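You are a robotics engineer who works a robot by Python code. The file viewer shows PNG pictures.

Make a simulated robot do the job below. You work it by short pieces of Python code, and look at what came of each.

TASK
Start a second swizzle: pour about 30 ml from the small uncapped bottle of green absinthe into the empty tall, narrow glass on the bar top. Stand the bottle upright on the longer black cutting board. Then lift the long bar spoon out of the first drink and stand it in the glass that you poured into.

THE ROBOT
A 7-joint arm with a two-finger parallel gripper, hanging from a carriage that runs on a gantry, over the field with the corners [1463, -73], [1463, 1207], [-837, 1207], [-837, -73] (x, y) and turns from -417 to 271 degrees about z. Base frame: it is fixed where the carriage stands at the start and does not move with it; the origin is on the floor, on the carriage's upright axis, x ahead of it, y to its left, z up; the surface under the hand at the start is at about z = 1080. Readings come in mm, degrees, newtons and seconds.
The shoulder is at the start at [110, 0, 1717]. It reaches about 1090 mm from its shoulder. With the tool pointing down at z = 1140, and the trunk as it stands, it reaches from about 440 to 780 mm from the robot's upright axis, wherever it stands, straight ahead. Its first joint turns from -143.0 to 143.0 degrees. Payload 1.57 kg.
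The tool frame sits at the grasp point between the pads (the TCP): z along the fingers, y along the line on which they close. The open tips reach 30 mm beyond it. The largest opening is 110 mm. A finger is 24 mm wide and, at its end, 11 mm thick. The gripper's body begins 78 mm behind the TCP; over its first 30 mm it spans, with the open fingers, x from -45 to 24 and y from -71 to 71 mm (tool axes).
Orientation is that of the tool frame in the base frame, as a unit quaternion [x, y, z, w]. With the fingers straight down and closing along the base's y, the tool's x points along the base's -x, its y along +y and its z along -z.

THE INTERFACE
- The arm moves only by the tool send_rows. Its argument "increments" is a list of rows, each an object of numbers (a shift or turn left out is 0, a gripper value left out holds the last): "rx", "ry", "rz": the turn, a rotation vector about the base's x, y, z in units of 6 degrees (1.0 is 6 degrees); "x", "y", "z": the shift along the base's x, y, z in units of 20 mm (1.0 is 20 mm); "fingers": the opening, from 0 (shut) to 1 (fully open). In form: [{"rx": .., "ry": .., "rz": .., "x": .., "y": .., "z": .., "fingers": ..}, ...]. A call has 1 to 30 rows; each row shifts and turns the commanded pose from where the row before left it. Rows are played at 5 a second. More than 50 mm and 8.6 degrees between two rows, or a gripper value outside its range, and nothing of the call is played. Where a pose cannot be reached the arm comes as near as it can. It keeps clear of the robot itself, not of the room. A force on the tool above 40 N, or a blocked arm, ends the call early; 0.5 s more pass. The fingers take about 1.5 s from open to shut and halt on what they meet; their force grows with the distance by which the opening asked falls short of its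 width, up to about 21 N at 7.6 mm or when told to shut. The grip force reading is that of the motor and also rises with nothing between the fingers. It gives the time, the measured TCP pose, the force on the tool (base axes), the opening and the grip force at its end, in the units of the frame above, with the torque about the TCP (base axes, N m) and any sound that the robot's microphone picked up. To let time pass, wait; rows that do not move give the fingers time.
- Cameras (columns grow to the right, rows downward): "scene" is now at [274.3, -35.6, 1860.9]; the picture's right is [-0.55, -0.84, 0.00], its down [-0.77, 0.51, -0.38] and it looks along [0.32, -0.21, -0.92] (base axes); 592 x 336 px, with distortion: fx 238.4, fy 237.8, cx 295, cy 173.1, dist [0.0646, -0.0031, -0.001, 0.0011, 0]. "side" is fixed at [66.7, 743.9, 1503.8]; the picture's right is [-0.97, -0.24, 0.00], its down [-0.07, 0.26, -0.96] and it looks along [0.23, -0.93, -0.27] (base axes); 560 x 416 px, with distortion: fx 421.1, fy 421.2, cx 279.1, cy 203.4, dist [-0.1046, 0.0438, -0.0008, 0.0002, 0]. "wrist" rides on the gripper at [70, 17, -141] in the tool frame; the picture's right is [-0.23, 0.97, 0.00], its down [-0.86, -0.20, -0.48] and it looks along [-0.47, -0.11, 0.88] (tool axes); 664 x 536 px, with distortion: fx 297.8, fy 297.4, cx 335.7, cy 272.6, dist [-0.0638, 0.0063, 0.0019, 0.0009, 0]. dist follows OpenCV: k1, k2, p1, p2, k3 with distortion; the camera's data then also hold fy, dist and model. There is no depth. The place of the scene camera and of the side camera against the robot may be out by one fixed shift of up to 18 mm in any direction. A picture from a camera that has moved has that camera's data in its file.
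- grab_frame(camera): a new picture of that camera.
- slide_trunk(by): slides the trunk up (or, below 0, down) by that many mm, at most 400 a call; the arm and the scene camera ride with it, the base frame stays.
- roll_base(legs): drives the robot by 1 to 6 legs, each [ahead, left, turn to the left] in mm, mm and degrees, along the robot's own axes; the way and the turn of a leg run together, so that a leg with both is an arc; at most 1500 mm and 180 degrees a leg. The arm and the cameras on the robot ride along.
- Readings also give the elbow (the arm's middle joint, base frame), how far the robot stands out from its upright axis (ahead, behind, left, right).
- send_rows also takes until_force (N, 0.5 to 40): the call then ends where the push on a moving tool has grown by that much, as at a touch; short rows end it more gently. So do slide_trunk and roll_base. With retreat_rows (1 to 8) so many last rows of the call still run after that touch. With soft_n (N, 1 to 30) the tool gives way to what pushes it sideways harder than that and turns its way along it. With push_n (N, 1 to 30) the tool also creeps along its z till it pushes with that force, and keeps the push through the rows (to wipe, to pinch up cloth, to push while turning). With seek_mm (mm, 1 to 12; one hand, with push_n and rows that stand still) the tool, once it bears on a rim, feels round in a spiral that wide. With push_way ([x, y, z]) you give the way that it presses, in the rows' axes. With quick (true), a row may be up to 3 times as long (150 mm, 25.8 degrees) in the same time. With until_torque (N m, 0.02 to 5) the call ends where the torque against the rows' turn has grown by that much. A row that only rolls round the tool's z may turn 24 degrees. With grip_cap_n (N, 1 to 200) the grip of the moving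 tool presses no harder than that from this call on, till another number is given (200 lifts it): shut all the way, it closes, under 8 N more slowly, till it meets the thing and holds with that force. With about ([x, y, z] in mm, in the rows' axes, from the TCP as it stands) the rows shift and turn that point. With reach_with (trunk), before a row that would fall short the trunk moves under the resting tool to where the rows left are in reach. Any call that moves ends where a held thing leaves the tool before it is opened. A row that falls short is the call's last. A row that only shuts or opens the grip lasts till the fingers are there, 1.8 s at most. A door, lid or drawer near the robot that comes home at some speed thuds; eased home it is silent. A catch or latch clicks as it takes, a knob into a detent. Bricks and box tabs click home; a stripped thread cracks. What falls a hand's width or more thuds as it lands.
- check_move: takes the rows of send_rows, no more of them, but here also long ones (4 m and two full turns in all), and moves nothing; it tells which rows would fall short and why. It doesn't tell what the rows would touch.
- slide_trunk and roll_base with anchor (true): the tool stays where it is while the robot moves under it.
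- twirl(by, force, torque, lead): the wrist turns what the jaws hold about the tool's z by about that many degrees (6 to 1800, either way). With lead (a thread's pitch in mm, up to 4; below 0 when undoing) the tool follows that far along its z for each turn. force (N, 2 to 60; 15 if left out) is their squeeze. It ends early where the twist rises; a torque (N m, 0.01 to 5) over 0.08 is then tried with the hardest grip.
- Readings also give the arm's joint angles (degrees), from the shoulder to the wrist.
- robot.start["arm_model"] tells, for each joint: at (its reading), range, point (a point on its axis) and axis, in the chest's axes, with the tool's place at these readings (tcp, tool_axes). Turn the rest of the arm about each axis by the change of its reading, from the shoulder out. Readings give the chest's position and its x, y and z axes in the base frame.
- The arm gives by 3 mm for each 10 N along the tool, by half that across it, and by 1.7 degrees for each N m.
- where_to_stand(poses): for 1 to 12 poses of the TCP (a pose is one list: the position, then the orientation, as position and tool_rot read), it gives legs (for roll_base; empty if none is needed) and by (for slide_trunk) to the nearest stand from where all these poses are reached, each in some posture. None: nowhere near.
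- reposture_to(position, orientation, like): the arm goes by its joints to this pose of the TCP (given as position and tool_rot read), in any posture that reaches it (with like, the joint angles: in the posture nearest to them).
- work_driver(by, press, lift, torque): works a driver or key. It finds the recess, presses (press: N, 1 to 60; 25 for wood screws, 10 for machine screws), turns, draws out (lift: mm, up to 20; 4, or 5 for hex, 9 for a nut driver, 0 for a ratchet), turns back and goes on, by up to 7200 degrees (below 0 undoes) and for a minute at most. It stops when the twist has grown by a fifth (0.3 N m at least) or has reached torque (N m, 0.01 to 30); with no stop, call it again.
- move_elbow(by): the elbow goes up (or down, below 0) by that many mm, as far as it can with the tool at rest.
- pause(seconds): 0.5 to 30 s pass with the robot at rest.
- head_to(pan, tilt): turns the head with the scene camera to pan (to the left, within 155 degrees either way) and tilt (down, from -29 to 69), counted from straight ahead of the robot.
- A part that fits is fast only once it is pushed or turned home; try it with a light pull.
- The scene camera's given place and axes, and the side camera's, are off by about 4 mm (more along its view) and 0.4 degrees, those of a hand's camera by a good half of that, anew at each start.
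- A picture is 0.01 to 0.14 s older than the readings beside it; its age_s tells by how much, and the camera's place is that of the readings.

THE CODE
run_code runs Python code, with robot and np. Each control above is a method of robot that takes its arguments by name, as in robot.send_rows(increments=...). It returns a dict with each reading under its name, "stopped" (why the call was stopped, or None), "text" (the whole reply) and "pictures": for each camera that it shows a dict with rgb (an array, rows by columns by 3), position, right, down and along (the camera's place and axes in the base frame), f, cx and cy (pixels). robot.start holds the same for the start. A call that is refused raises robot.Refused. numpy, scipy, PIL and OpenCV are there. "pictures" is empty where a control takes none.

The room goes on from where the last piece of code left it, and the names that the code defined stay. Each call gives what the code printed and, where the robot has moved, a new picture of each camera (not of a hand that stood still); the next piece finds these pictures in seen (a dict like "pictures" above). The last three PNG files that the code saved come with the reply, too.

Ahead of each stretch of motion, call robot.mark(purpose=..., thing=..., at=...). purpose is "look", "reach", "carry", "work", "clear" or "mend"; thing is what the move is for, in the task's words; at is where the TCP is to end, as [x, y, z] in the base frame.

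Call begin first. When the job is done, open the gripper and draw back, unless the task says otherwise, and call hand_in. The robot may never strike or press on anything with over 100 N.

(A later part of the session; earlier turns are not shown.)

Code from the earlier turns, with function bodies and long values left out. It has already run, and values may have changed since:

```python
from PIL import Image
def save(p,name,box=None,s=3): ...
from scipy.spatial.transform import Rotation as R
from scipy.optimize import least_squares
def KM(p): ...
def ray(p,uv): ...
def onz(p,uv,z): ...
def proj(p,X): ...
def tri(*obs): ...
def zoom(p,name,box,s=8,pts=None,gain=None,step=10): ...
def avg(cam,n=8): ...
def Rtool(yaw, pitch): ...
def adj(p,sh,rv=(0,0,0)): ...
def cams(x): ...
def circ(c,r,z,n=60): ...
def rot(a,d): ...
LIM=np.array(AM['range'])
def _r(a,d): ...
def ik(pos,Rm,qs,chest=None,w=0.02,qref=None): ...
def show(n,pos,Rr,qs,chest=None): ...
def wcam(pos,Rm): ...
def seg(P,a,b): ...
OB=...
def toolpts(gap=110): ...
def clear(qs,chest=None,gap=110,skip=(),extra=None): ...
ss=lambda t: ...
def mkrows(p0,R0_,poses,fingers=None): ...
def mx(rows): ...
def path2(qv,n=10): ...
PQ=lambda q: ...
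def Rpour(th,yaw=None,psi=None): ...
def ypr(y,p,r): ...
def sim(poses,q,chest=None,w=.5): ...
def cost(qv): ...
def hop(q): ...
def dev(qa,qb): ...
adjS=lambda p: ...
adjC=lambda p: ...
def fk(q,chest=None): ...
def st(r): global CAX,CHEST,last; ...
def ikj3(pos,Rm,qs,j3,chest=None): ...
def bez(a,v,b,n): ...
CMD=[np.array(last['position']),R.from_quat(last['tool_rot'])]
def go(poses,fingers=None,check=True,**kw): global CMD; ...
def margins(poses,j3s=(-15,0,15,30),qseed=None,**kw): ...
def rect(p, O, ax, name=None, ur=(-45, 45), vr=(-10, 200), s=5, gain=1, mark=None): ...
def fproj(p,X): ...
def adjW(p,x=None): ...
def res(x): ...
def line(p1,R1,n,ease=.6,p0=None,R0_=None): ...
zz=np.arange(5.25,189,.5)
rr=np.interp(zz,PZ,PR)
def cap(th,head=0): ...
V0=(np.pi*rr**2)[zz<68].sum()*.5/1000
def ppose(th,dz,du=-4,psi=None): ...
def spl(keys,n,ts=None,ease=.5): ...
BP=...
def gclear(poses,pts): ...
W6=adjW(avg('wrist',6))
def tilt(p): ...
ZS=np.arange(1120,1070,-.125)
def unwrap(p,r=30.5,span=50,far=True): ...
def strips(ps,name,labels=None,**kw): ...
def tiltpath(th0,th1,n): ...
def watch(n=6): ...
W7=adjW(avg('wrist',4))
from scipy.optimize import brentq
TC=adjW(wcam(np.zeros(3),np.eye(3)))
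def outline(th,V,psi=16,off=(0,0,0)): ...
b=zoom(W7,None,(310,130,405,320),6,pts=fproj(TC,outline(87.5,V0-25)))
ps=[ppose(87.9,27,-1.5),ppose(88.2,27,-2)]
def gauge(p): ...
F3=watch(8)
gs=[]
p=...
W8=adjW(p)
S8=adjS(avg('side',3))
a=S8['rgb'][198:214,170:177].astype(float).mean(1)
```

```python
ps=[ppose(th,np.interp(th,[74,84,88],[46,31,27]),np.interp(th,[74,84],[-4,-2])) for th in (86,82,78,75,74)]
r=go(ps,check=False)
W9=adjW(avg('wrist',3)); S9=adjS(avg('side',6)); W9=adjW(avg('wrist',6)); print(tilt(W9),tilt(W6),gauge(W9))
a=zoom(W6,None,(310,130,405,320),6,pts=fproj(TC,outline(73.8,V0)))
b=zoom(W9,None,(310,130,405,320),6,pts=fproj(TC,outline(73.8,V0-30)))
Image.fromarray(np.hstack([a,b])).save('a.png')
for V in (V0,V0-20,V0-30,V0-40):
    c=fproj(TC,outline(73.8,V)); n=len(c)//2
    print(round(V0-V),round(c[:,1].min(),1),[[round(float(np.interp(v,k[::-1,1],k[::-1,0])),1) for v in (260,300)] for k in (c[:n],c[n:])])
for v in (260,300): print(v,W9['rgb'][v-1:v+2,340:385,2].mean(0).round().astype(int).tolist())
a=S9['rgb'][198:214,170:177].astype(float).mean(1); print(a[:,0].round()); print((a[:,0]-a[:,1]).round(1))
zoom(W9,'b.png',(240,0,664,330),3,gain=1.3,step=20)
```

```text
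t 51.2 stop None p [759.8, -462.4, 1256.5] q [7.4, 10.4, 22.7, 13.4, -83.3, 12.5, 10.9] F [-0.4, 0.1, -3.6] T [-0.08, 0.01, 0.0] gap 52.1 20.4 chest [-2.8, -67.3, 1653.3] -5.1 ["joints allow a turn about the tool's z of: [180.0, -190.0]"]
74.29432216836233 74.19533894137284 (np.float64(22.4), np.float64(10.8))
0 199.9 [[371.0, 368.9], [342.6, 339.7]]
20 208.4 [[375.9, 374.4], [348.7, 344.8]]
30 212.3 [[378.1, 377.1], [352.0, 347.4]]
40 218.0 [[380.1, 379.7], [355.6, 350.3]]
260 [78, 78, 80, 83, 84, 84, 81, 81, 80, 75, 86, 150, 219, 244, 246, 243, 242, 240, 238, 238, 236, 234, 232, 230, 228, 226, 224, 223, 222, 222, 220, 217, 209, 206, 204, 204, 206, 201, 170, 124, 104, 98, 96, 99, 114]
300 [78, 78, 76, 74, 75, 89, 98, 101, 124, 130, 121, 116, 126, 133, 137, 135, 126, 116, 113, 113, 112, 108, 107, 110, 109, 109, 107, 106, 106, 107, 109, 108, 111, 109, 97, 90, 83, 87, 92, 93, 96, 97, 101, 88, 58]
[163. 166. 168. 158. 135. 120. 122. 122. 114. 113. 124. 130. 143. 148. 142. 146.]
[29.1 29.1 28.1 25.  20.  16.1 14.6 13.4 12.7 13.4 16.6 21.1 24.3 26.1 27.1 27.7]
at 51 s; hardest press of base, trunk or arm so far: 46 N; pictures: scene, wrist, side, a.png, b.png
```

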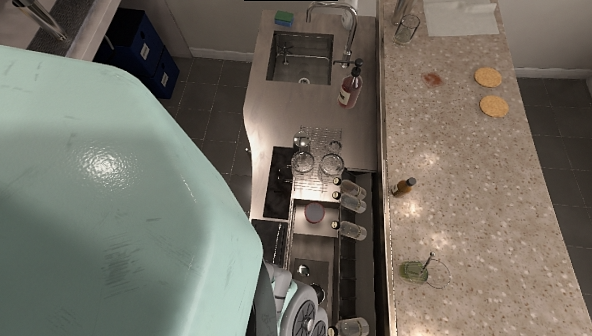

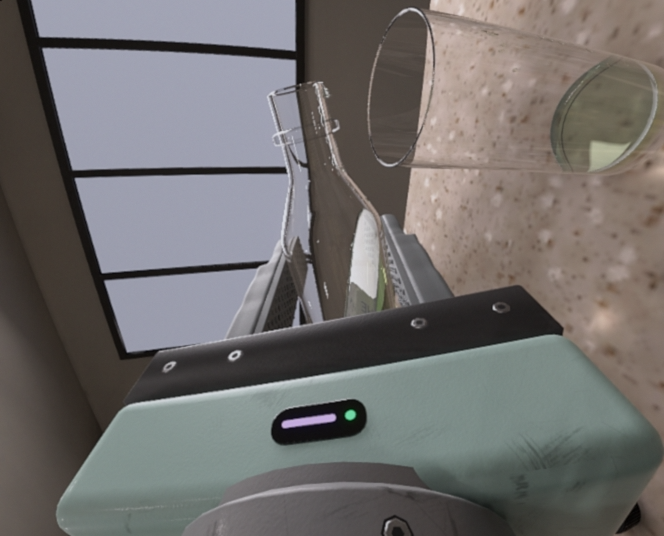

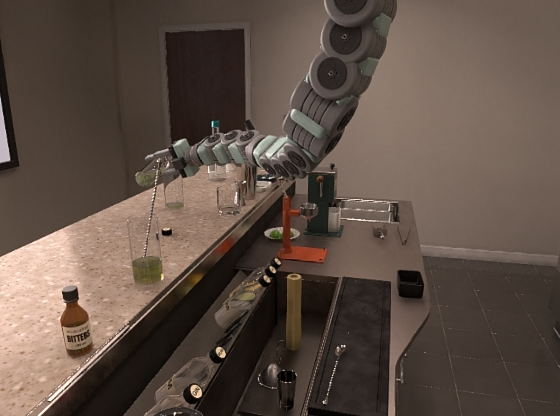

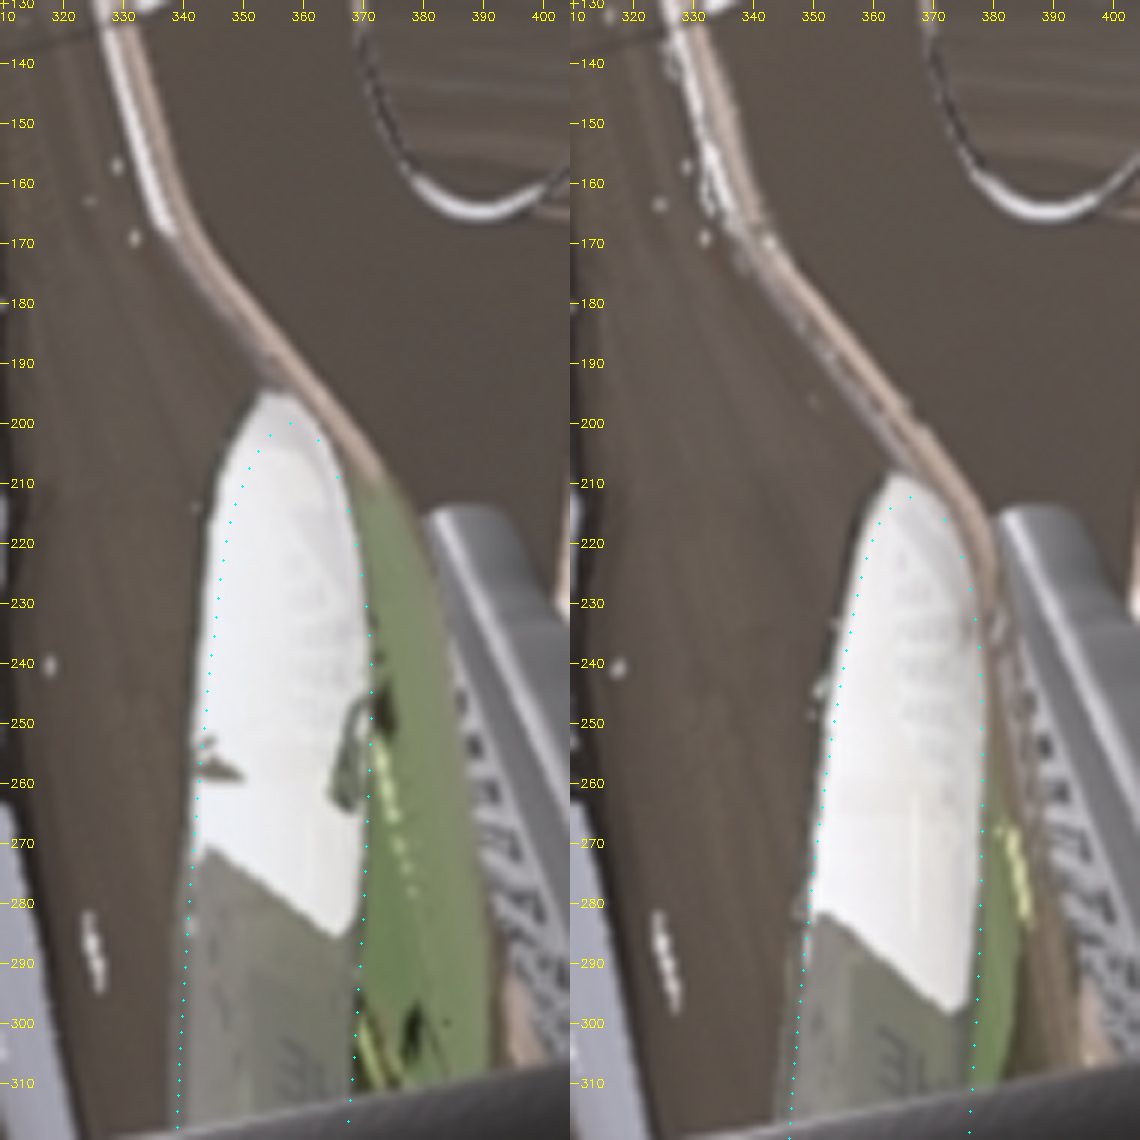

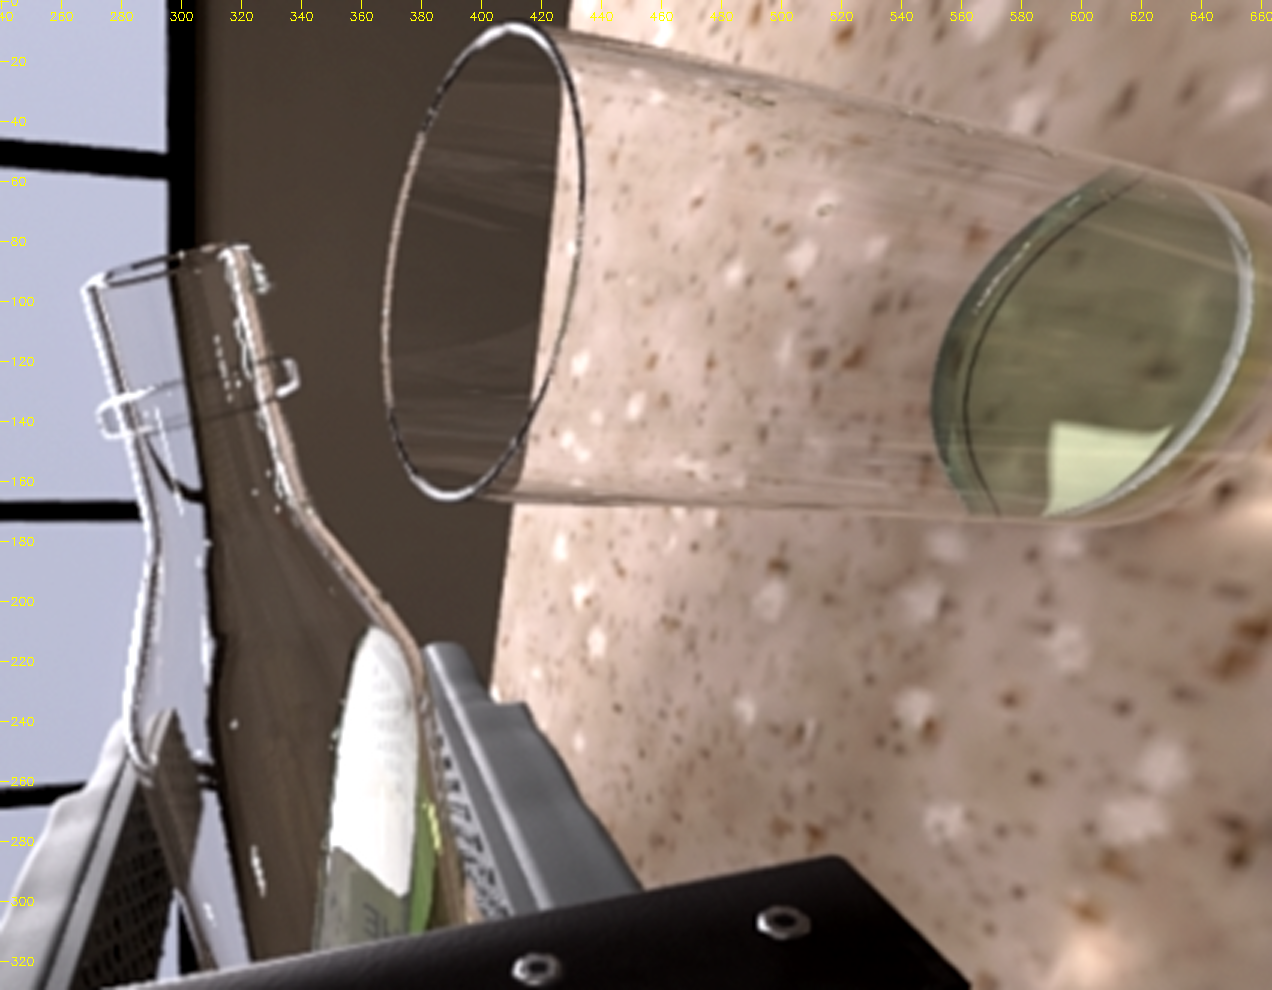

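```python
C9=adjC(avg('scene',4))
MID=LIM.mean(1); HALF=(LIM[:,1]-LIM[:,0])/2
def ikc(pos,Rr,qs,chest=None):
    Rm=Rr.as_matrix()
    def f(q):
        p,M,_=fk(q,chest); u=(q-MID)/HALF; return np.r_[p-pos,R.from_matrix(M@Rm.T).as_rotvec()*300,u*np.abs(u)*3]
    s=least_squares(f,np.clip(qs,LIM[:,0]+.01,LIM[:,1]-.01),bounds=(LIM[:,0],LIM[:,1]),max_nfev=60); return s.x,round(float(np.linalg.norm(s.fun[:6])),1)
for cx in (-3,-80,-150,-220):
    ch_=[cx,-67,1653,-5]; print('carriage',cx)
    for yaw in (30,50,70):
        a=ikc(np.array([494,9,1320.]),Rtool(yaw,0),[20,0,10,28,-110,20,-60],ch_); b=ikc(np.array([500,5,1495.]),Rtool(yaw,0),a[0],ch_)
        print('  spoon',yaw,a[0].round(),a[1],b[0].round(),b[1])
    for yaw in (-15,5):
        a=ikc(np.array([715,-520,1320.]),Rtool(yaw,0),[20,12,10,12,-100,15,-60],ch_); b=ikc(np.array([715,-520,1495.]),Rtool(yaw,0),a[0],ch_)
        print('  glass',yaw,a[0].round(),a[1],b[0].round(),b[1])
    for yaw in (-20,-45,-70):
        a=ikc(np.array([78,-290,1045.]),Rtool(yaw,0),[80,-8,20,20,-60,25,-110],ch_)
        print('  board',yaw,a[0].round(),a[1])
```

```text
carriage -3
  spoon 30 [ 26. -11.   8.  37. -96.  17. -60.] 2.0 [ 32.  -2.   6.  37. -89.  22. -40.] 92.2
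  spoon 50 [ 29.  -5.  17.  33. -66.  21. -67.] 0.0 [ 36.   1.   2.  37. -83.  29. -28.] 25.5
  spoon 70 [ 19.  -0.  19.  28. -52.  27. -74.] 0.0 [ 28.   6.  18.  33. -51.  25. -40.] 0.0
  glass -15 [ 25.   9.  14.  17. -83.   9. -70.] 0.0 [  28.   12.   18.   23. -116.   13.  -21.] 0.0
  glass 5 [ 37.  15.  10.  11. -74.  21. -91.] 0.0 [ 36.  16.  14.  17. -85.  21. -57.] 0.0
  board -20 [  32.  -12.   18.    7.    6.   34. -151.] 0.0
  board -45 [  75.  -11.   19.   13.  -11.   28. -147.] 0.0
  board -70 [  98.  -13.   14.   18.  -15.   23. -152.] 0.0
carriage -80
  spoon 30 [  10.   -6.   13.   34. -104.   11.  -43.] 0.1 [  20.    1.   11.   37. -107.   19.  -19.] 50.0
  spoon 50 [ 15.  -2.  17.  30. -69.  18. -66.] 0.0 [ 25.   4.  17.  36. -79.  20. -24.] 0.1
  spoon 70 [  9.   3.  18.  24. -56.  27. -76.] 0.0 [ 16.   8.  18.  28. -56.  26. -46.] 0.0
  glass -15 [ 22.  13.  11.  12. -76.   9. -87.] 0.0 [  18.   15.   18.   18. -115.   12.  -31.] 0.0
  glass 5 [  40.   20.    4.    4.  -77.   20. -107.] 0.0 [ 30.  20.  12.  12. -89.  20. -67.] 0.0
  board -20 [  55.  -10.   20.   12.  -15.   30. -144.] 0.0
  board -45 [  83.  -11.   15.   17.  -23.   24. -146.] 0.0
  board -70 [  98.  -14.    7.   20.  -26.   21. -155.] 0.0
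carriage -150
  spoon 30 [   1.   -3.   14.   31. -107.   10.  -39.] 0.1 [  12.    3.   14.   37. -122.   19.   -1.] 3.5
  spoon 50 [  5.   2.  16.  26. -69.  18. -68.] 0.0 [ 13.   7.  18.  31. -80.  19. -30.] 0.0
  spoon 70 [  2.   7.  16.  19. -61.  28. -80.] 0.0 [  8.  11.  17.  24. -60.  27. -51.] 0.0
  glass -15 [  27.   19.    4.    5.  -60.    9. -118.] 0.0 [  10.   19.   17.   12. -107.   10.  -50.] 0.0
  glass 5 [  38.   25.    2.   -2.  -69.   18. -123.] 27.5 [ 35.  25.   5.   5. -91.  18. -84.] 0.0
  board -20 [  65.   -9.   17.   15.  -29.   27. -140.] 0.0
  board -45 [  84.  -12.   10.   19.  -34.   22. -146.] 0.0
  board -70 [  95.  -15.    0.   20.  -36.   20. -159.] 0.0
carriage -220
  spoon 30 [  -7.    1.   16.   27. -101.    9.  -42.] 0.0 [   3.    6.   17.   33. -121.   16.   -3.] 0.1
  spoon 50 [ -1.   5.  15.  22. -70.  19. -73.] 0.0 [  4.  10.  17.  27. -81.  20. -38.] 0.0
  spoon 70 [  1.  12.  13.  14. -69.  30. -86.] 0.0 [  3.  15.  15.  19. -68.  29. -59.] 0.0
  glass -15 [  28.   25.    1.   -3.  -37.   10. -147.] 33.3 [ 21.  25.   6.   4. -94.   7. -83.] 0.0
  glass 5 [  33.   25.    1.   -3.  -67.   15. -123.] 69.0 [  34.   30.    1.   -3.  -80.   15. -105.] 29.4
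  board -20 [  66.   -9.   12.   18.  -39.   23. -137.] 0.0
  board -45 [  81.  -12.    3.   20.  -45.   20. -147.] 0.0
  board -70 [  93.  -15.   -7.   19.  -45.   20. -166.] 0.0
at 51 s; hardest press of base, trunk or arm so far: 46 N; pictures: none, as the robot has not moved
```

```python
OB.pop('bottle',None);OB.pop('neck',None)
PB=np.array([80,-320,941+105.]); RB=Rtool(-50,0)
keys=[([742,-425,1285],Rpour(28,yaw=0,psi=6)),([590,-395,1292],Rtool(-6,0)),([330,-385,1245],Rtool(-27,0)),(PB+[25,-8,105],Rtool(-48,0)),(PB+[0,0,30],RB)]
path=spl(keys,30,ts=[0,.22,.42,.63,.86,1],ease=.35); print(mx(mkrows(*CMD,path)))
print(gclear(path,BP))
w=margins(path+[(PB,RB)],j3s=(0,15,30),gap=52,extra=BP)
print(robot.check_move(increments=mkrows(*CMD,path[1:]+[(PB-[0,0,8],RB)]))['text'])
for uv in [(342.5,276.3),(390,281),(307.5,406),(346,347),(324,402)]: print(onz(S9,uv,941).round())
```

```text
(np.float64(53.39143297644184), np.float64(6.91656893303672))
[28, 35, 43, 51, 58, 66, 75, 84, 92, 101, 119, 144, 170, 203, 245, 292, 340, 386, 429, 475, 520, 561, 595, 620, 633, 642, 649, 654, 657, 658]
0 31 [ 186.   -4.    0.   19. -118.   45. -127.] {'glass': (13, 0, 163), 'rocks': (69, 0, 74), 'tube': (96, 20, 86), 'edge': (89, 15, 83), 'rail': (119, 19, 83), 'bowl': (77, 30, 59), 'bar': (96, 14, 85), 'counter': (0, 30, 80)}
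15 31 [ 126.   -5.   15.   15.  -57.   32. -129.] {'glass': (13, 0, 163), 'rocks': (69, 0, 74), 'tube': (96, 20, 86), 'edge': (89, 15, 83), 'rail': (119, 19, 83), 'bowl': (77, 30, 59), 'bar': (96, 14, 85), 'counter': (0, 30, 80)}
30 25 [  78.  -16.   30.   21.   11.   19. -147.] {'glass': (13, 0, 163), 'rocks': (69, 0, 74), 'tube': (96, 20, 86), 'edge': (89, 15, 83), 'rail': (119, 19, 83), 'bar': (96, 14, 85), 'counter': (102, 24, 86)}
every row is in reach
[ 148. -443.  941.]
[   5. -444.  941.]
[155. 123. 941.]
[103. -79. 941.]
[127. 106. 941.]
at 51 s; hardest press of base, trunk or arm so far: 46 N; pictures: scene, wrist, side
```

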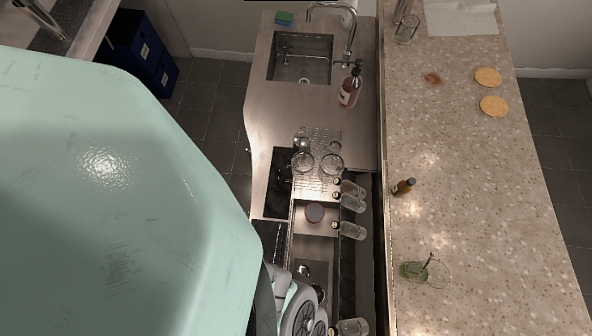

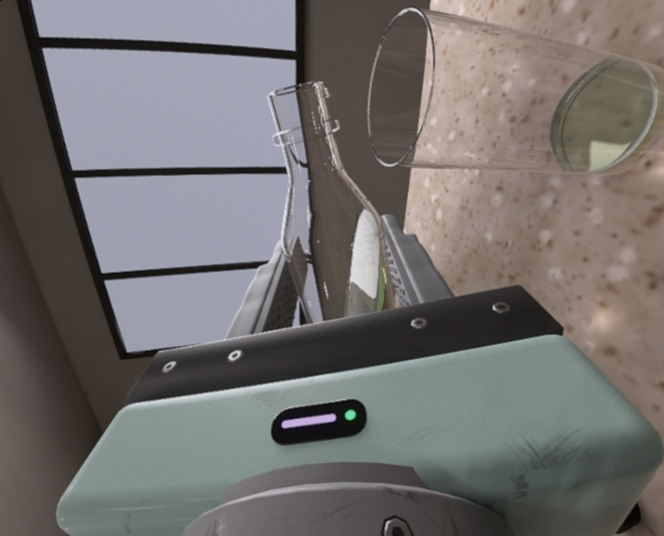

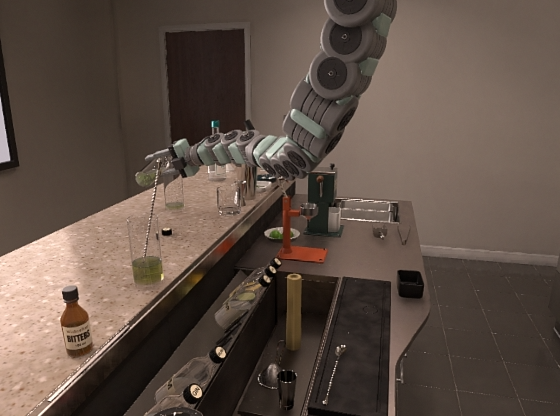

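```python
path=spl(keys,30,ts=[0,.19,.39,.63,.88,1],ease=.3); print(mx(mkrows(*CMD,path)),min(gclear(path,BP)))
robot.mark(purpose='carry',thing='small uncapped bottle of green absinthe',at=[float(v) for v in PB])
r=go(path)
S10=adjS(avg('side',4)); W10=adjW(avg('wrist',4))
bd=np.array([[x,y,941] for x in (5,150) for y in np.arange(-443,125,10)]+[[x,-443,941] for x in np.arange(5,150,5)])
p=np.array(r['position'])
zoom(S10,'a.png',(290,220,450,360),7,gain=1.6,pts=proj(S10,np.vstack([circ(p,26,p[2]-105),circ(p,26,941)])))
zoom(W10,'b.png',(0,0,664,400),2,gain=1.2,pts=proj(W10,bd[bd[:,1]<-250]),step=50)
```

```text
(np.float64(45.28073248308157), np.float64(7.693136410388108)) 30
t 57.6 stop None p [82.4, -322.5, 1077.1] q [114.3, -7.8, 18.8, 17.4, -41.1, 28.7, -128.5] F [1.0, 0.3, -2.3] T [0.03, 0.0, -0.05] gap 52.1 20.2 chest [-2.7, -67.3, 1653.8] -5.1 ["joints allow a turn about the tool's z of: [360.0, -50.0]"]
at 58 s; hardest press of base, trunk or arm so far: 46 N; pictures: scene, wrist, side, a.png, b.png
```

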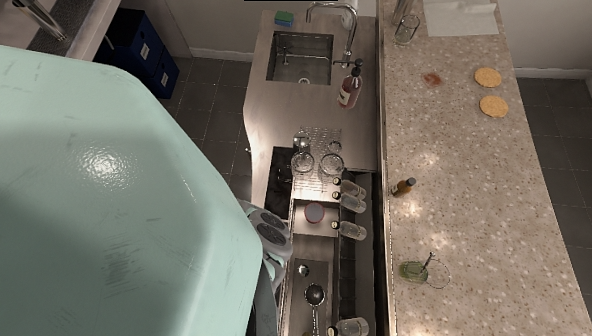

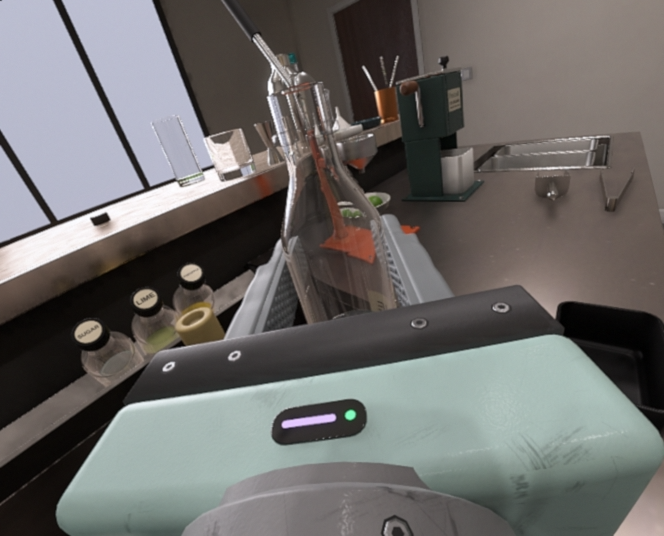

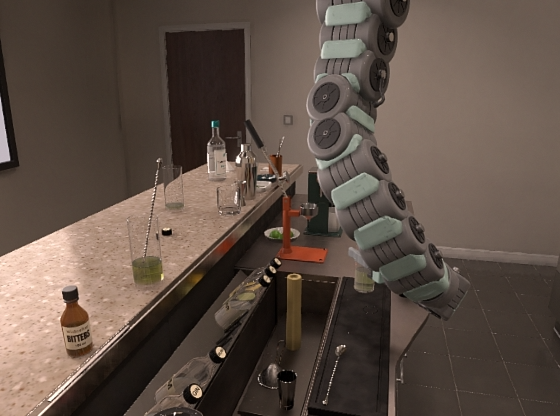

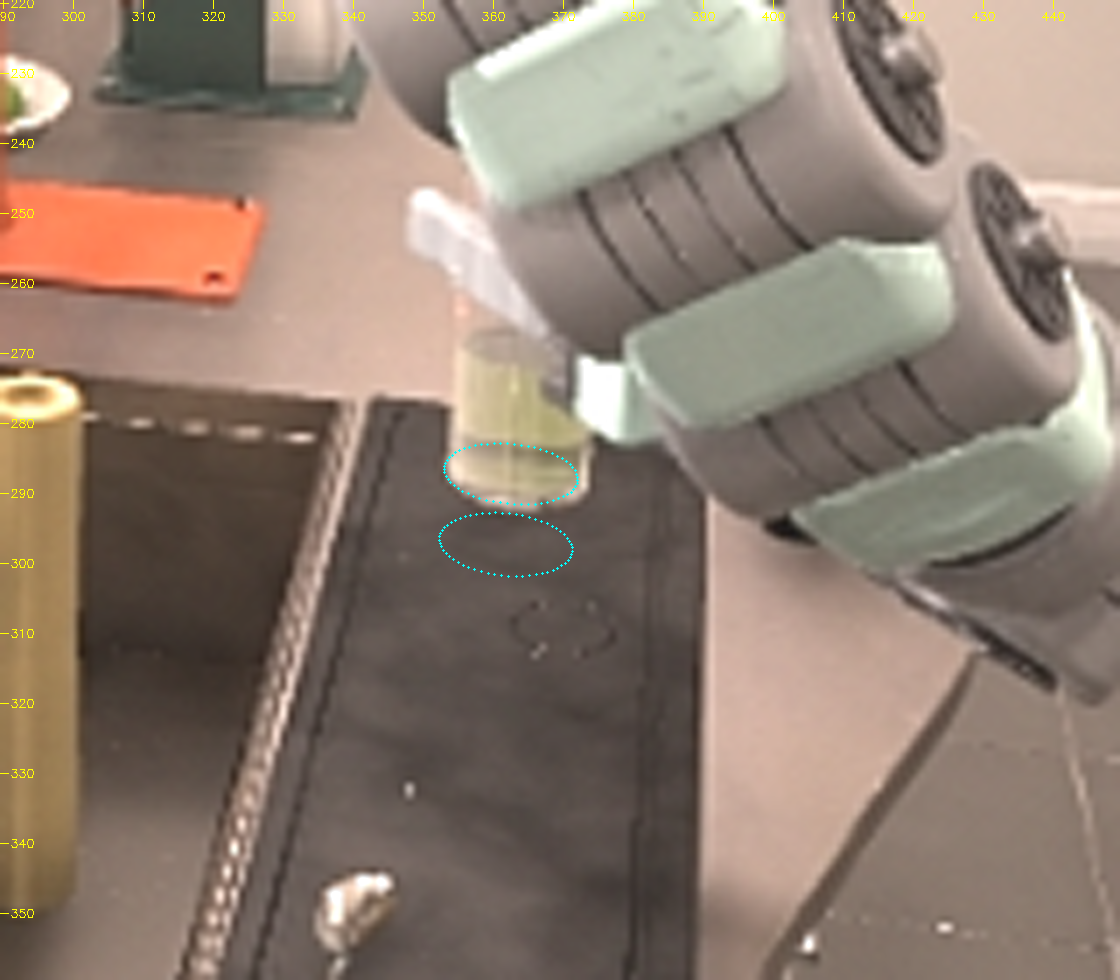

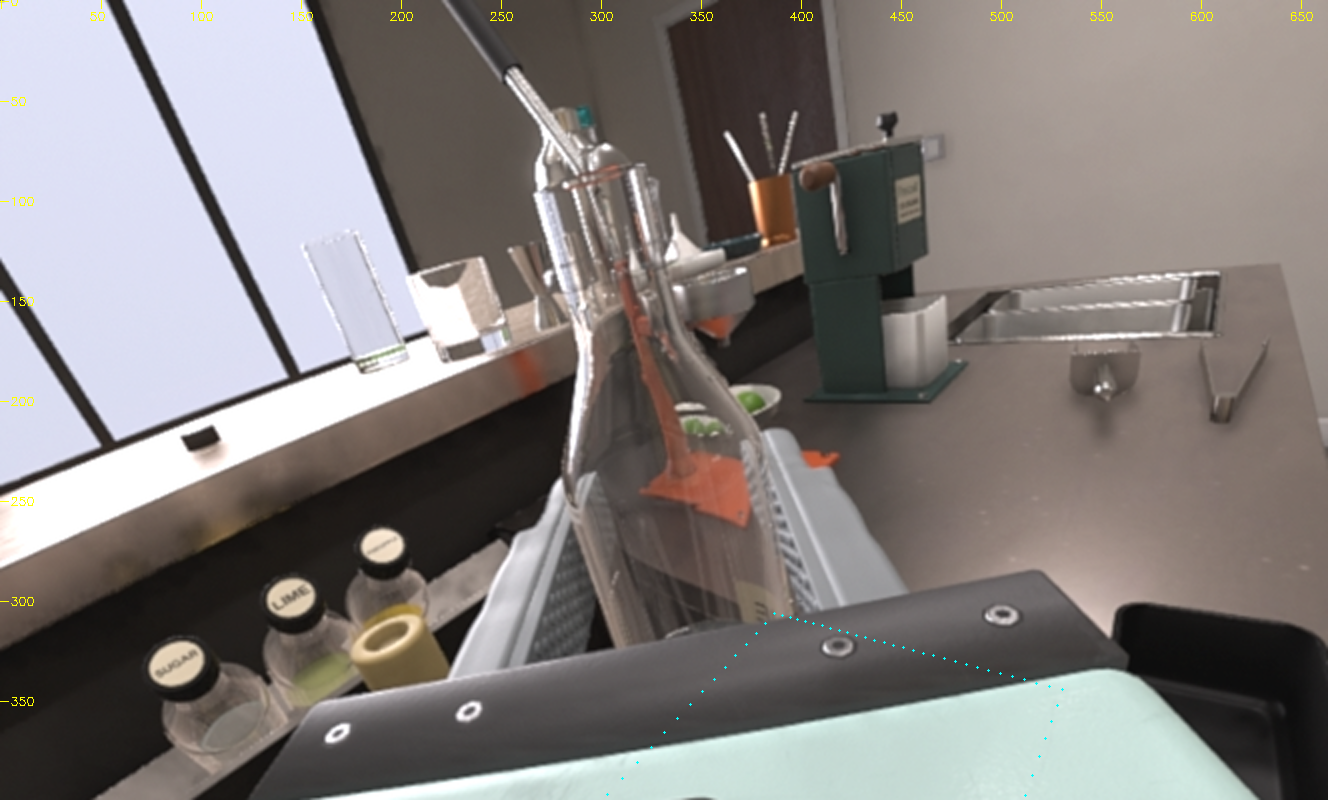

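```python
zs=[1071,1066,1061,1057,1054,1051.5,1049,1046.5,1044,1041.5,1039,1036.5,1034,1031.5]
r=go([(np.array([80,-320,z]),RB) for z in zs],until_force=4)
S11=adjS(avg('side',4)); p=np.array(r['position'])
zoom(S11,'a.png',(330,240,410,330),9,gain=1.6,pts=proj(S11,circ(p,26,p[2]-105)))
print(tilt(robot.grab_frame(camera='wrist')['pictures']['wrist']))
```

```text
t 60.1 stop stopped in row 10: the force on the tool changed by as much as was asked; the commanded pose now lies on the row's line, as far along as the tool got p [81.5, -322.3, 1047.2] q [111.9, -6.5, 16.9, 14.9, -43.7, 29.9, -133.3] F [0.4, 0.1, -0.2] T [-0.01, 0.01, 0.01] gap 52.1 21.1 chest [-2.7, -67.4, 1653.8] -5.1 ["joints allow a turn about the tool's z of: [360.0, -40.0]", "stopped in row 10: the force on the tool changed by as much as was asked; the commanded pose now lies on the row's line, as far along as the tool got"]
code30:3: RuntimeWarning: invalid value encountered in arccos
  M=np.stack([p['right'],p['down'],p['along']],1)@CAMR.T; return np.degrees(np.arccos(M[2,0]))
nan
at 60 s; hardest press of base, trunk or arm so far: 46 N; pictures: scene, wrist, side, a.png
```

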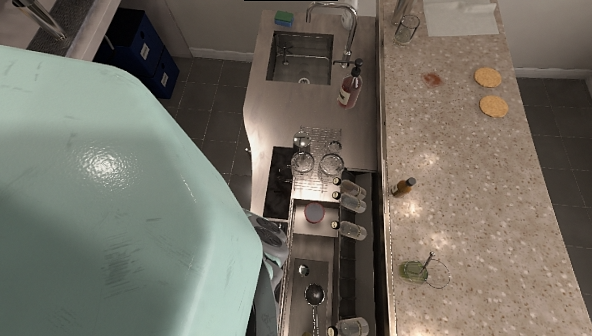

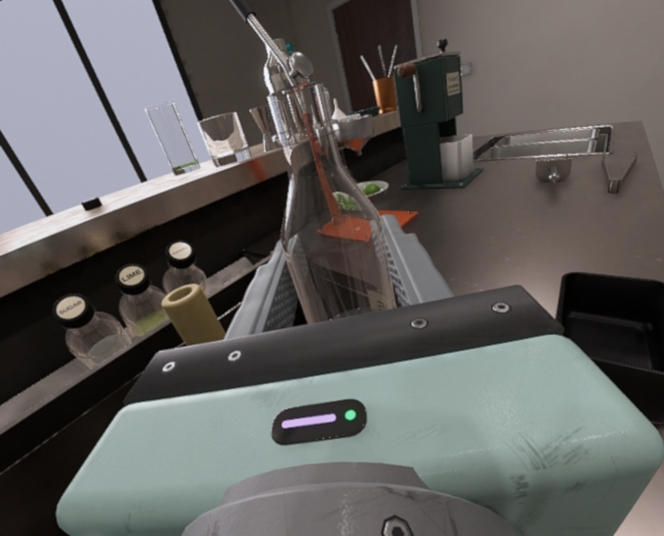

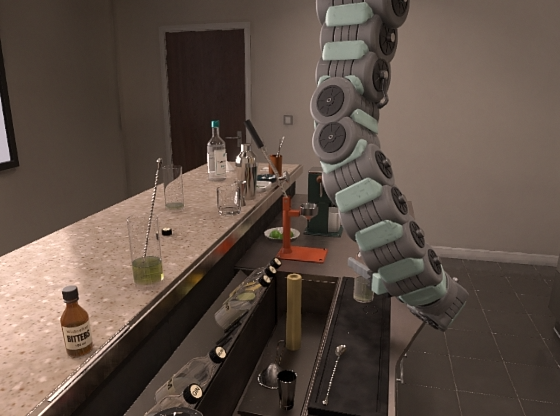

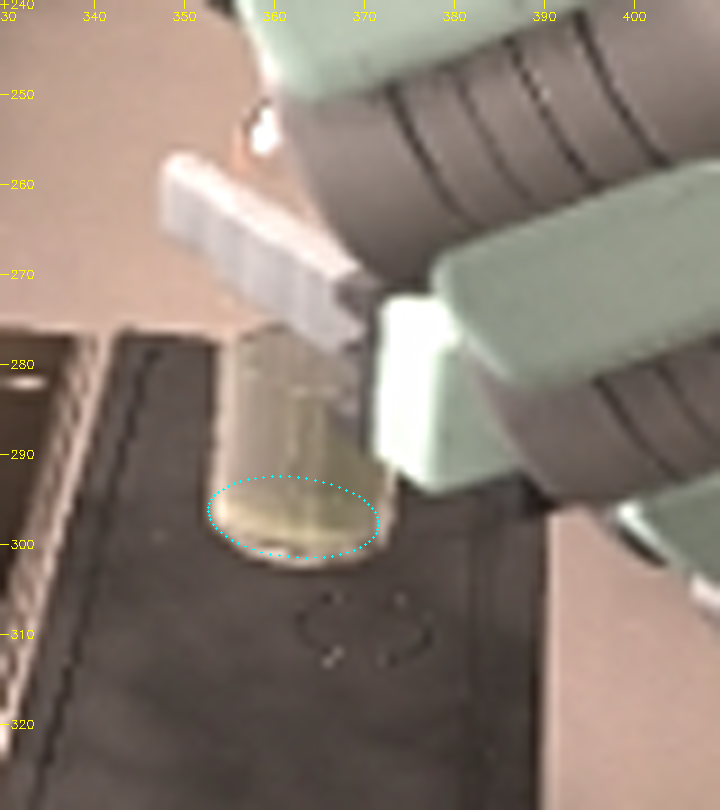

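```python
C11=adjC(avg('scene',6)); S11=adjS(avg('side',6))
zoom(C11,'a.png',(392,243,460,297),14,gain=1.4,step=5)
zoom(S11,'b.png',(120,150,175,292),8,gain=1.3)
```

```text
at 60 s; hardest press of base, trunk or arm so far: 46 N; pictures: a.png, b.png
```

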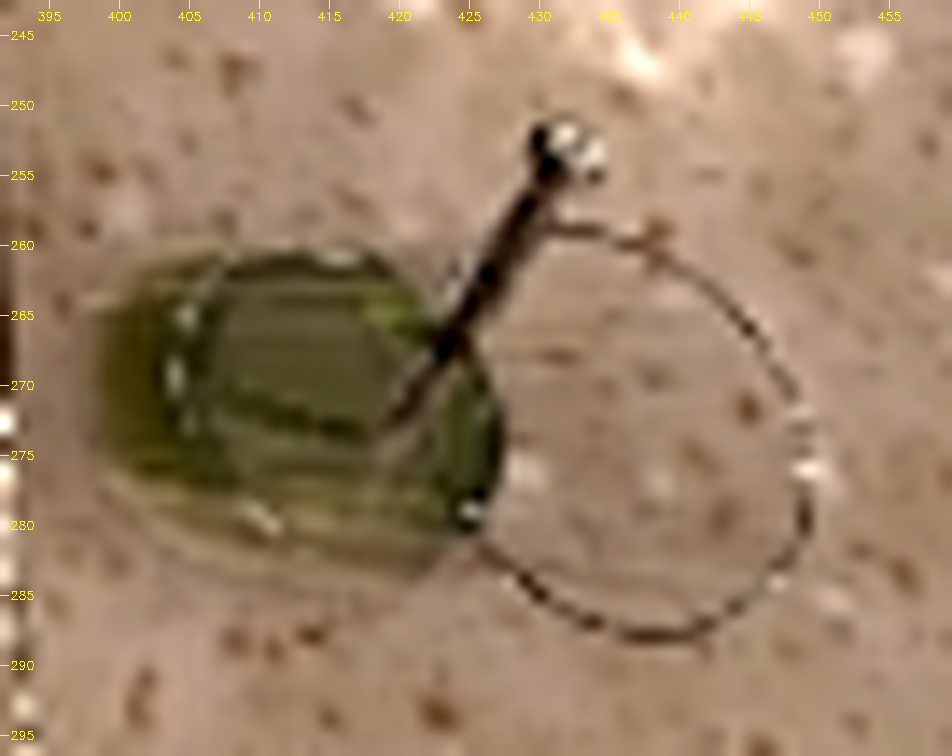

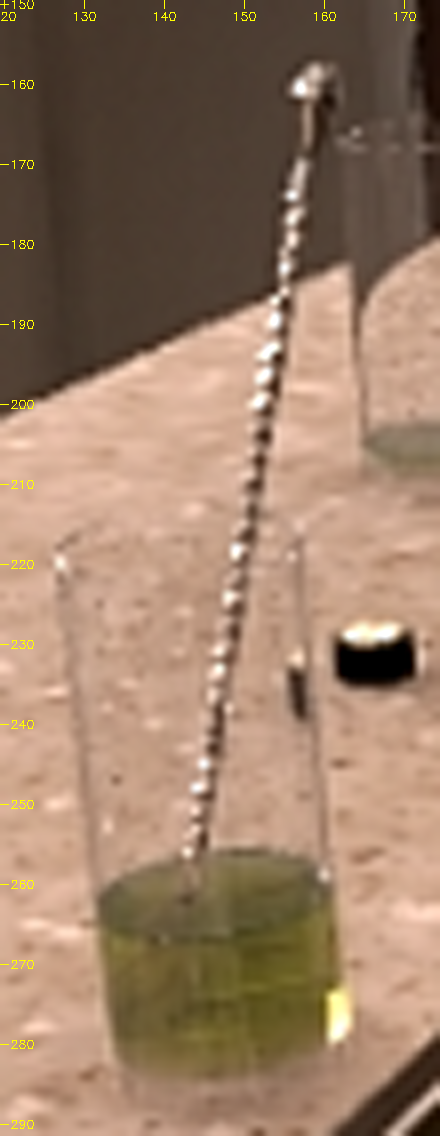

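```python
top,e=tri((S11,(159,160)),(C11,(431.8,253.5))); print(top,e)
D=tri((S11,(142,219)),(C11,(434.5,273.3)));print(D); D=D[0]
def plane(p,a,b):
    o,d1=ray(p,a);_,d2=ray(p,b);n=np.cross(d1,d2);n/=np.linalg.norm(n);return n,n@o
def atz(pl,z):
    A=np.array([n[:2] for n,_ in pl]);b=np.array([c-n[2]*z for n,c in pl]);return np.r_[np.linalg.lstsq(A,b,rcond=None)[0],z]
pl=[plane(S11,(159,160),(143.5,257)),plane(C11,(431.8,253.5),(419,273.7))]
for z in (1090,1135,1232,1320,1365): print(atz(pl,z).round(1))
ax=atz(pl,1365)-atz(pl,1090);ax/=np.linalg.norm(ax);print(ax,np.degrees(np.arccos(ax[2])),np.degrees(np.arctan2(ax[1],ax[0])))
def Rstem(ax,yaw):
    z=Rtool(yaw,0).as_matrix()[:,2]; y=np.cross(z,ax);y/=np.linalg.norm(y); return R.from_matrix(np.stack([np.cross(y,z),y,z],1))
OB['spoon']=(atz(pl,1092),top,6); OB['drink']=(np.r_[D[:2],1080],np.r_[D[:2],1228],34)
BB=np.array([81.5,-322.3,942]); OB['bottle']=(BB,BB+[0,0,120],27);OB['neck']=(BB+[0,0,120],BB+[0,0,185],15)
YS=65; RS=Rstem(ax,YS); PS=atz(pl,1322); zs_=RS.as_matrix()[:,2]; preS=PS-zs_*75
CMD=[np.array([80,-320,1046.]),RB]; zb=RB.as_matrix()[:,2]
keys=[(CMD[0]-zb*25+[0,0,60],RB),(CMD[0]-zb*25+[15,0,150],Rtool(-47,0)),([300,-300,1280],Rtool(-5,0)),([440,-160,1315],Rtool(42,0)),(preS,RS)]
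path=spl(keys,30,ts=[0,.14,.28,.56,.82,1],ease=.3); print(mx(mkrows(*CMD,path)))
q=np.array(last['joint angles'])
for p,Rr in path[2::3]+[(PS,RS),(PS+[0,0,175],RS)]:
    q,e=ikc(p,Rr,q); print(p.round(),q.round(),e,clear([q],gap=90))
print(robot.check_move(increments=mkrows(*CMD,path[1::2]+[(PS,RS),(PS+[0,0,175],RS)]))['text'])
```

```text
[ 475.5   20.6 1366. ] [0.4, 0.4]
(array([ 547.6,  -13.3, 1229. ]), [0.1, 0.1])
[ 571.1  -23.2 1090. ]
[ 555.6  -16.  1135. ]
[ 522.    -0.3 1232. ]
[ 491.6   13.8 1320. ]
[ 476.    21.1 1365. ]
[-0.32315693  0.15036275  0.93432363] 20.880854133315207 155.04775737297962
(np.float64(39.628952516107134), np.float64(7.508949944091015))
[  67. -306. 1076.] [  88.  -11.   22.   16.  -12.   26. -142.] 0.0 {'tube': (116, 0, 50), 'bowl': (103, 0, 59), 'bottle': (18, 0, 48), 'neck': (30, 0, 48), 'counter': (85, 0, 13)}
[  65. -301. 1125.] [ 104.  -12.   27.   20.  -16.   26. -133.] 0.0 {'bottle': (40, 0, 47), 'neck': (29, 0, 47)}
[  78. -301. 1194.] [ 135.   -9.   31.   25.  -30.   28. -114.] 0.1 {'bottle': (97, 0, 39), 'neck': (49, 0, 39)}
[ 141. -301. 1236.] [ 141.   -9.   30.   29.  -36.   30. -103.] 0.1 {'bottle': (108, 0, 58), 'neck': (62, 0, 58)}
[ 252. -300. 1268.] [124.  -9.  25.  32. -45.  28. -91.] 0.1 {'neck': (84, 0, 69)}
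[ 336. -289. 1290.] [ 95.  -5.  22.  31. -49.  27. -79.] 0.0 {'neck': (102, 0, 12)}
[ 405. -224. 1306.] [ 72.  -4.  21.  31. -50.  28. -73.] 0.0 {'neck': (100, 0, 11)}
[ 441. -155. 1316.] [ 55.  -2.  21.  30. -49.  28. -76.] 0.0 {'spoon': (119, 0, 54), 'neck': (87, 0, 9)}
[ 455. -101. 1320.] [ 42.  -1.  20.  29. -48.  29. -87.] 0.0 {'drink': (98, 0, 47), 'spoon': (78, 0, 52), 'neck': (79, 0, 9)}
[ 459.  -54. 1322.] [ 33.  -1.  20.  28. -49.  29. -96.] 0.0 {'drink': (75, 0, 47), 'spoon': (57, 0, 51), 'neck': (87, 0, 9)}
[ 491.   14. 1322.] [ 22.  -2.  18.  30. -56.  25. -93.] 0.0 {'drink': (66, 0, 39), 'spoon': (40, 0, 39), 'neck': (106, 0, 9)}
[ 491.   14. 1497.] [ 32.   4.  16.  35. -57.  24. -55.] 0.0 {'spoon': (99, 0, 42)}
every row is in reach
at 60 s; hardest press of base, trunk or arm so far: 46 N; pictures: scene, wrist, side
```

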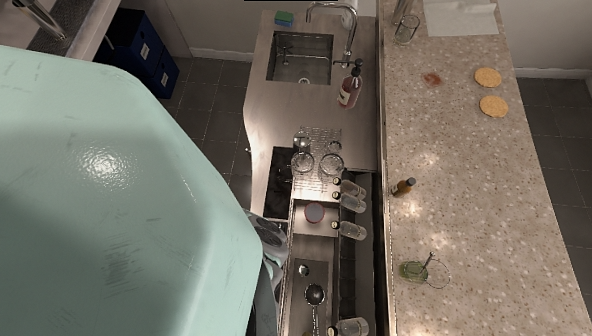

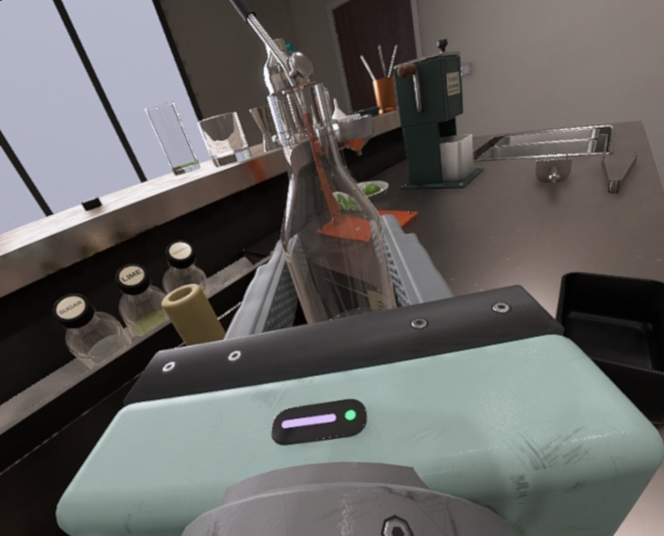

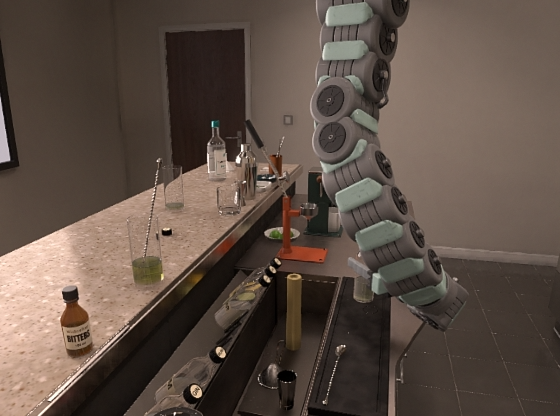

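```python
keys=[(CMD[0]-zb*20+[0,0,60],RB),(CMD[0]-zb*15+[15,0,160],Rtool(-47,0)),([300,-310,1295],Rtool(-8,0)),([440,-165,1325],Rtool(42,0)),(preS,RS)]
path=spl(keys,30,ts=[0,.14,.28,.56,.82,1],ease=.3); print(mx(mkrows(*CMD,path)))
w=margins(path,j3s=(0,10,20,30),gap=110)
assert w['neck']>25 and w['bottle']>24 and min(v for n,v in w.items() if n not in('neck','bottle'))>40,w
robot.mark(purpose='clear',thing='small uncapped bottle of green absinthe',at=[float(v) for v in path[8][0]])
r=go([(CMD[0],CMD[1])]+path[:9],fingers=1)
assert not r['stopped']
robot.mark(purpose='reach',thing='long bar spoon',at=[float(v) for v in PS])
r=go(path[9:],fingers=np.interp(np.arange(21),[5,16],[1,.55]))
W12=adjW(avg('wrist',5))
zoom(W12,'a.png',(150,60,550,340),3,pts=proj(W12,[atz(pl,z) for z in range(1236,1368,10)]),step=20)
```

```text
(np.float64(38.28175215302585), np.float64(7.782686810095959))
0 30 [ 50.  -1.   0.  29. -77.  39. -85.] {'drink': (77, 29, 47), 'spoon': (64, 29, 51), 'tube': (99, 0, 50), 'bowl': (80, 0, 33), 'bottle': (27, 0, 40), 'neck': (39, 0, 44), 'counter': (62, 0, 13)}
10 30 [ 42.  -0.  10.  29. -63.  34. -89.] {'drink': (77, 29, 47), 'spoon': (64, 29, 51), 'tube': (99, 0, 50), 'bowl': (80, 0, 33), 'bottle': (27, 0, 40), 'neck': (39, 0, 44), 'counter': (62, 0, 13)}
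20 29 [ 33.  -1.  20.  28. -49.  29. -96.] {'drink': (77, 28, 47), 'spoon': (64, 28, 51), 'tube': (102, 0, 50), 'bowl': (88, 0, 33), 'bottle': (27, 0, 40), 'neck': (39, 0, 44), 'counter': (72, 0, 13)}
30 24 [  24.   -2.   30.   27.  -31.   26. -106.] {'drink': (77, 23, 47), 'spoon': (64, 23, 51), 'bottle': (67, 0, 39), 'neck': (39, 0, 39)}
t 64.0 stop None p [86.0, -308.0, 1204.6] q [131.1, -10.4, 33.8, 25.5, -22.6, 25.9, -116.6] F [1.0, 0.4, -0.7] T [-0.04, 0.0, 0.02] gap 110.0 0.1 chest [-4.0, -68.0, 1656.9] -5.1 ["joints allow a turn about the tool's z of: [290.0, -60.0]"]
t 68.6 stop None p [460.5, -52.9, 1322.7] q [39.3, -0.5, 12.9, 28.6, -59.4, 32.5, -90.0] F [-0.5, -0.8, 1.1] T [-0.01, -0.03, -0.01] gap 61.2 0.1 chest [-2.8, -66.5, 1654.7] -5.1 ["joints allow a turn about the tool's z of: [280.0, -80.0]"]
at 69 s; hardest press of base, trunk or arm so far: 46 N; pictures: scene, wrist, side, a.png
```

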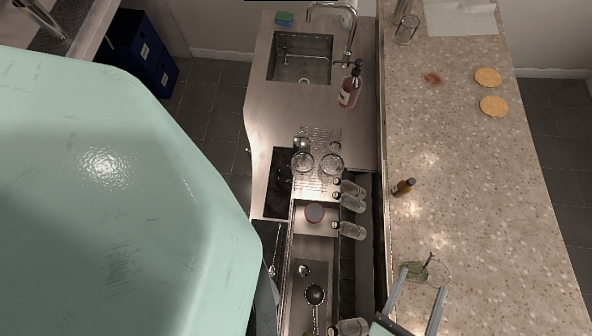

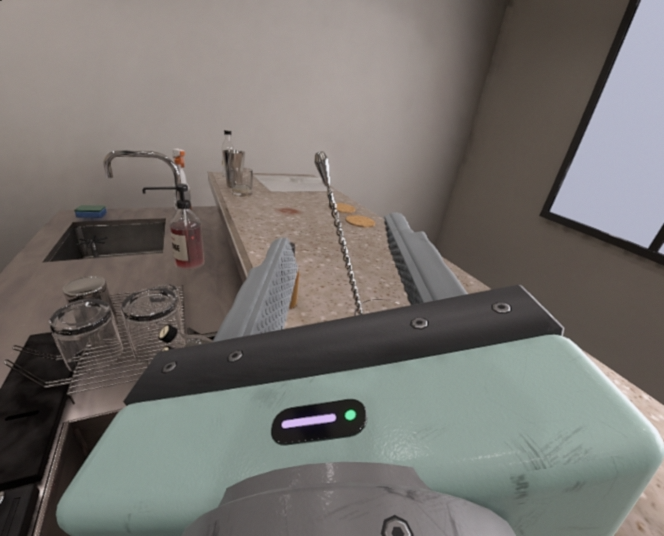

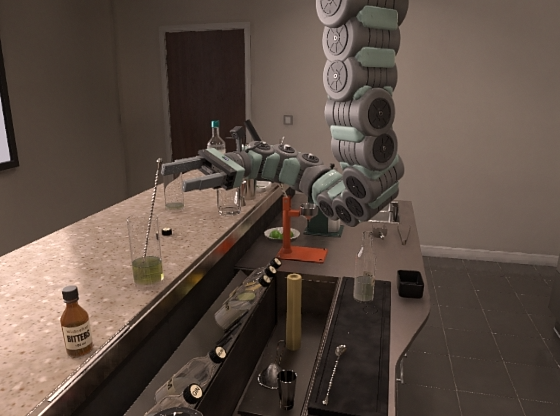

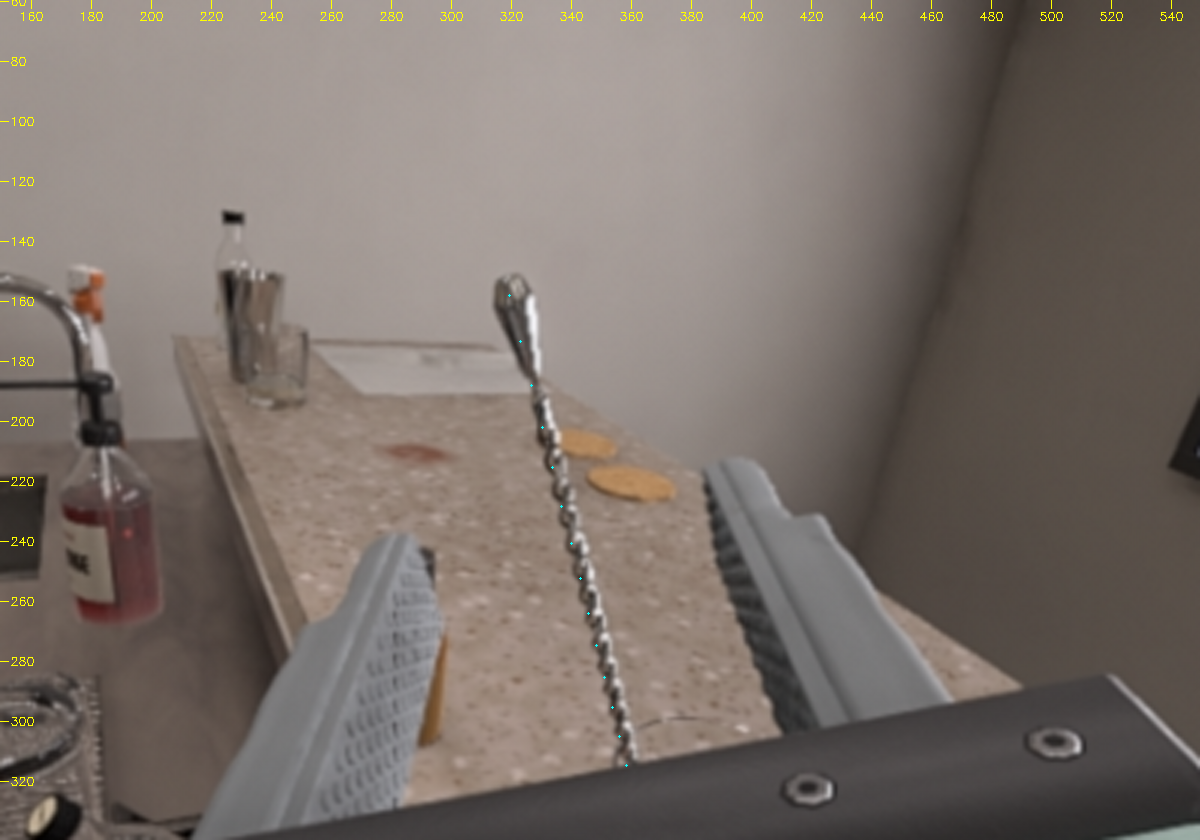

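```python
PS2=PS+RS.as_matrix()[:,1]*1.8
ps=line(PS2,RS,6)
r=go(ps+[ps[-1]],fingers=[.5,.45,.4,.35,.3,.25,0])
W13=adjW(avg('wrist',4)); S13=adjS(avg('side',4))
zoom(W13,'a.png',(200,60,500,340),3,step=20)
Image.fromarray(np.hstack([zoom(p,None,(115,145,195,292),6,gain=1.3) for p in (S11,S13)])).save('b.png')
```

```text
t 71.1 stop None p [493.8, 11.8, 1324.3] q [26.8, -1.3, 12.4, 29.8, -65.4, 28.2, -88.3] F [-1.6, 0.8, -0.5] T [0.04, 0.06, 0.03] gap 4.2 20.8 chest [-2.8, -66.5, 1654.7] -5.1 ["joints allow a turn about the tool's z of: [280.0, -80.0]"]
at 71 s; hardest press of base, trunk or arm so far: 46 N; pictures: scene, wrist, side, a.png, b.png
```

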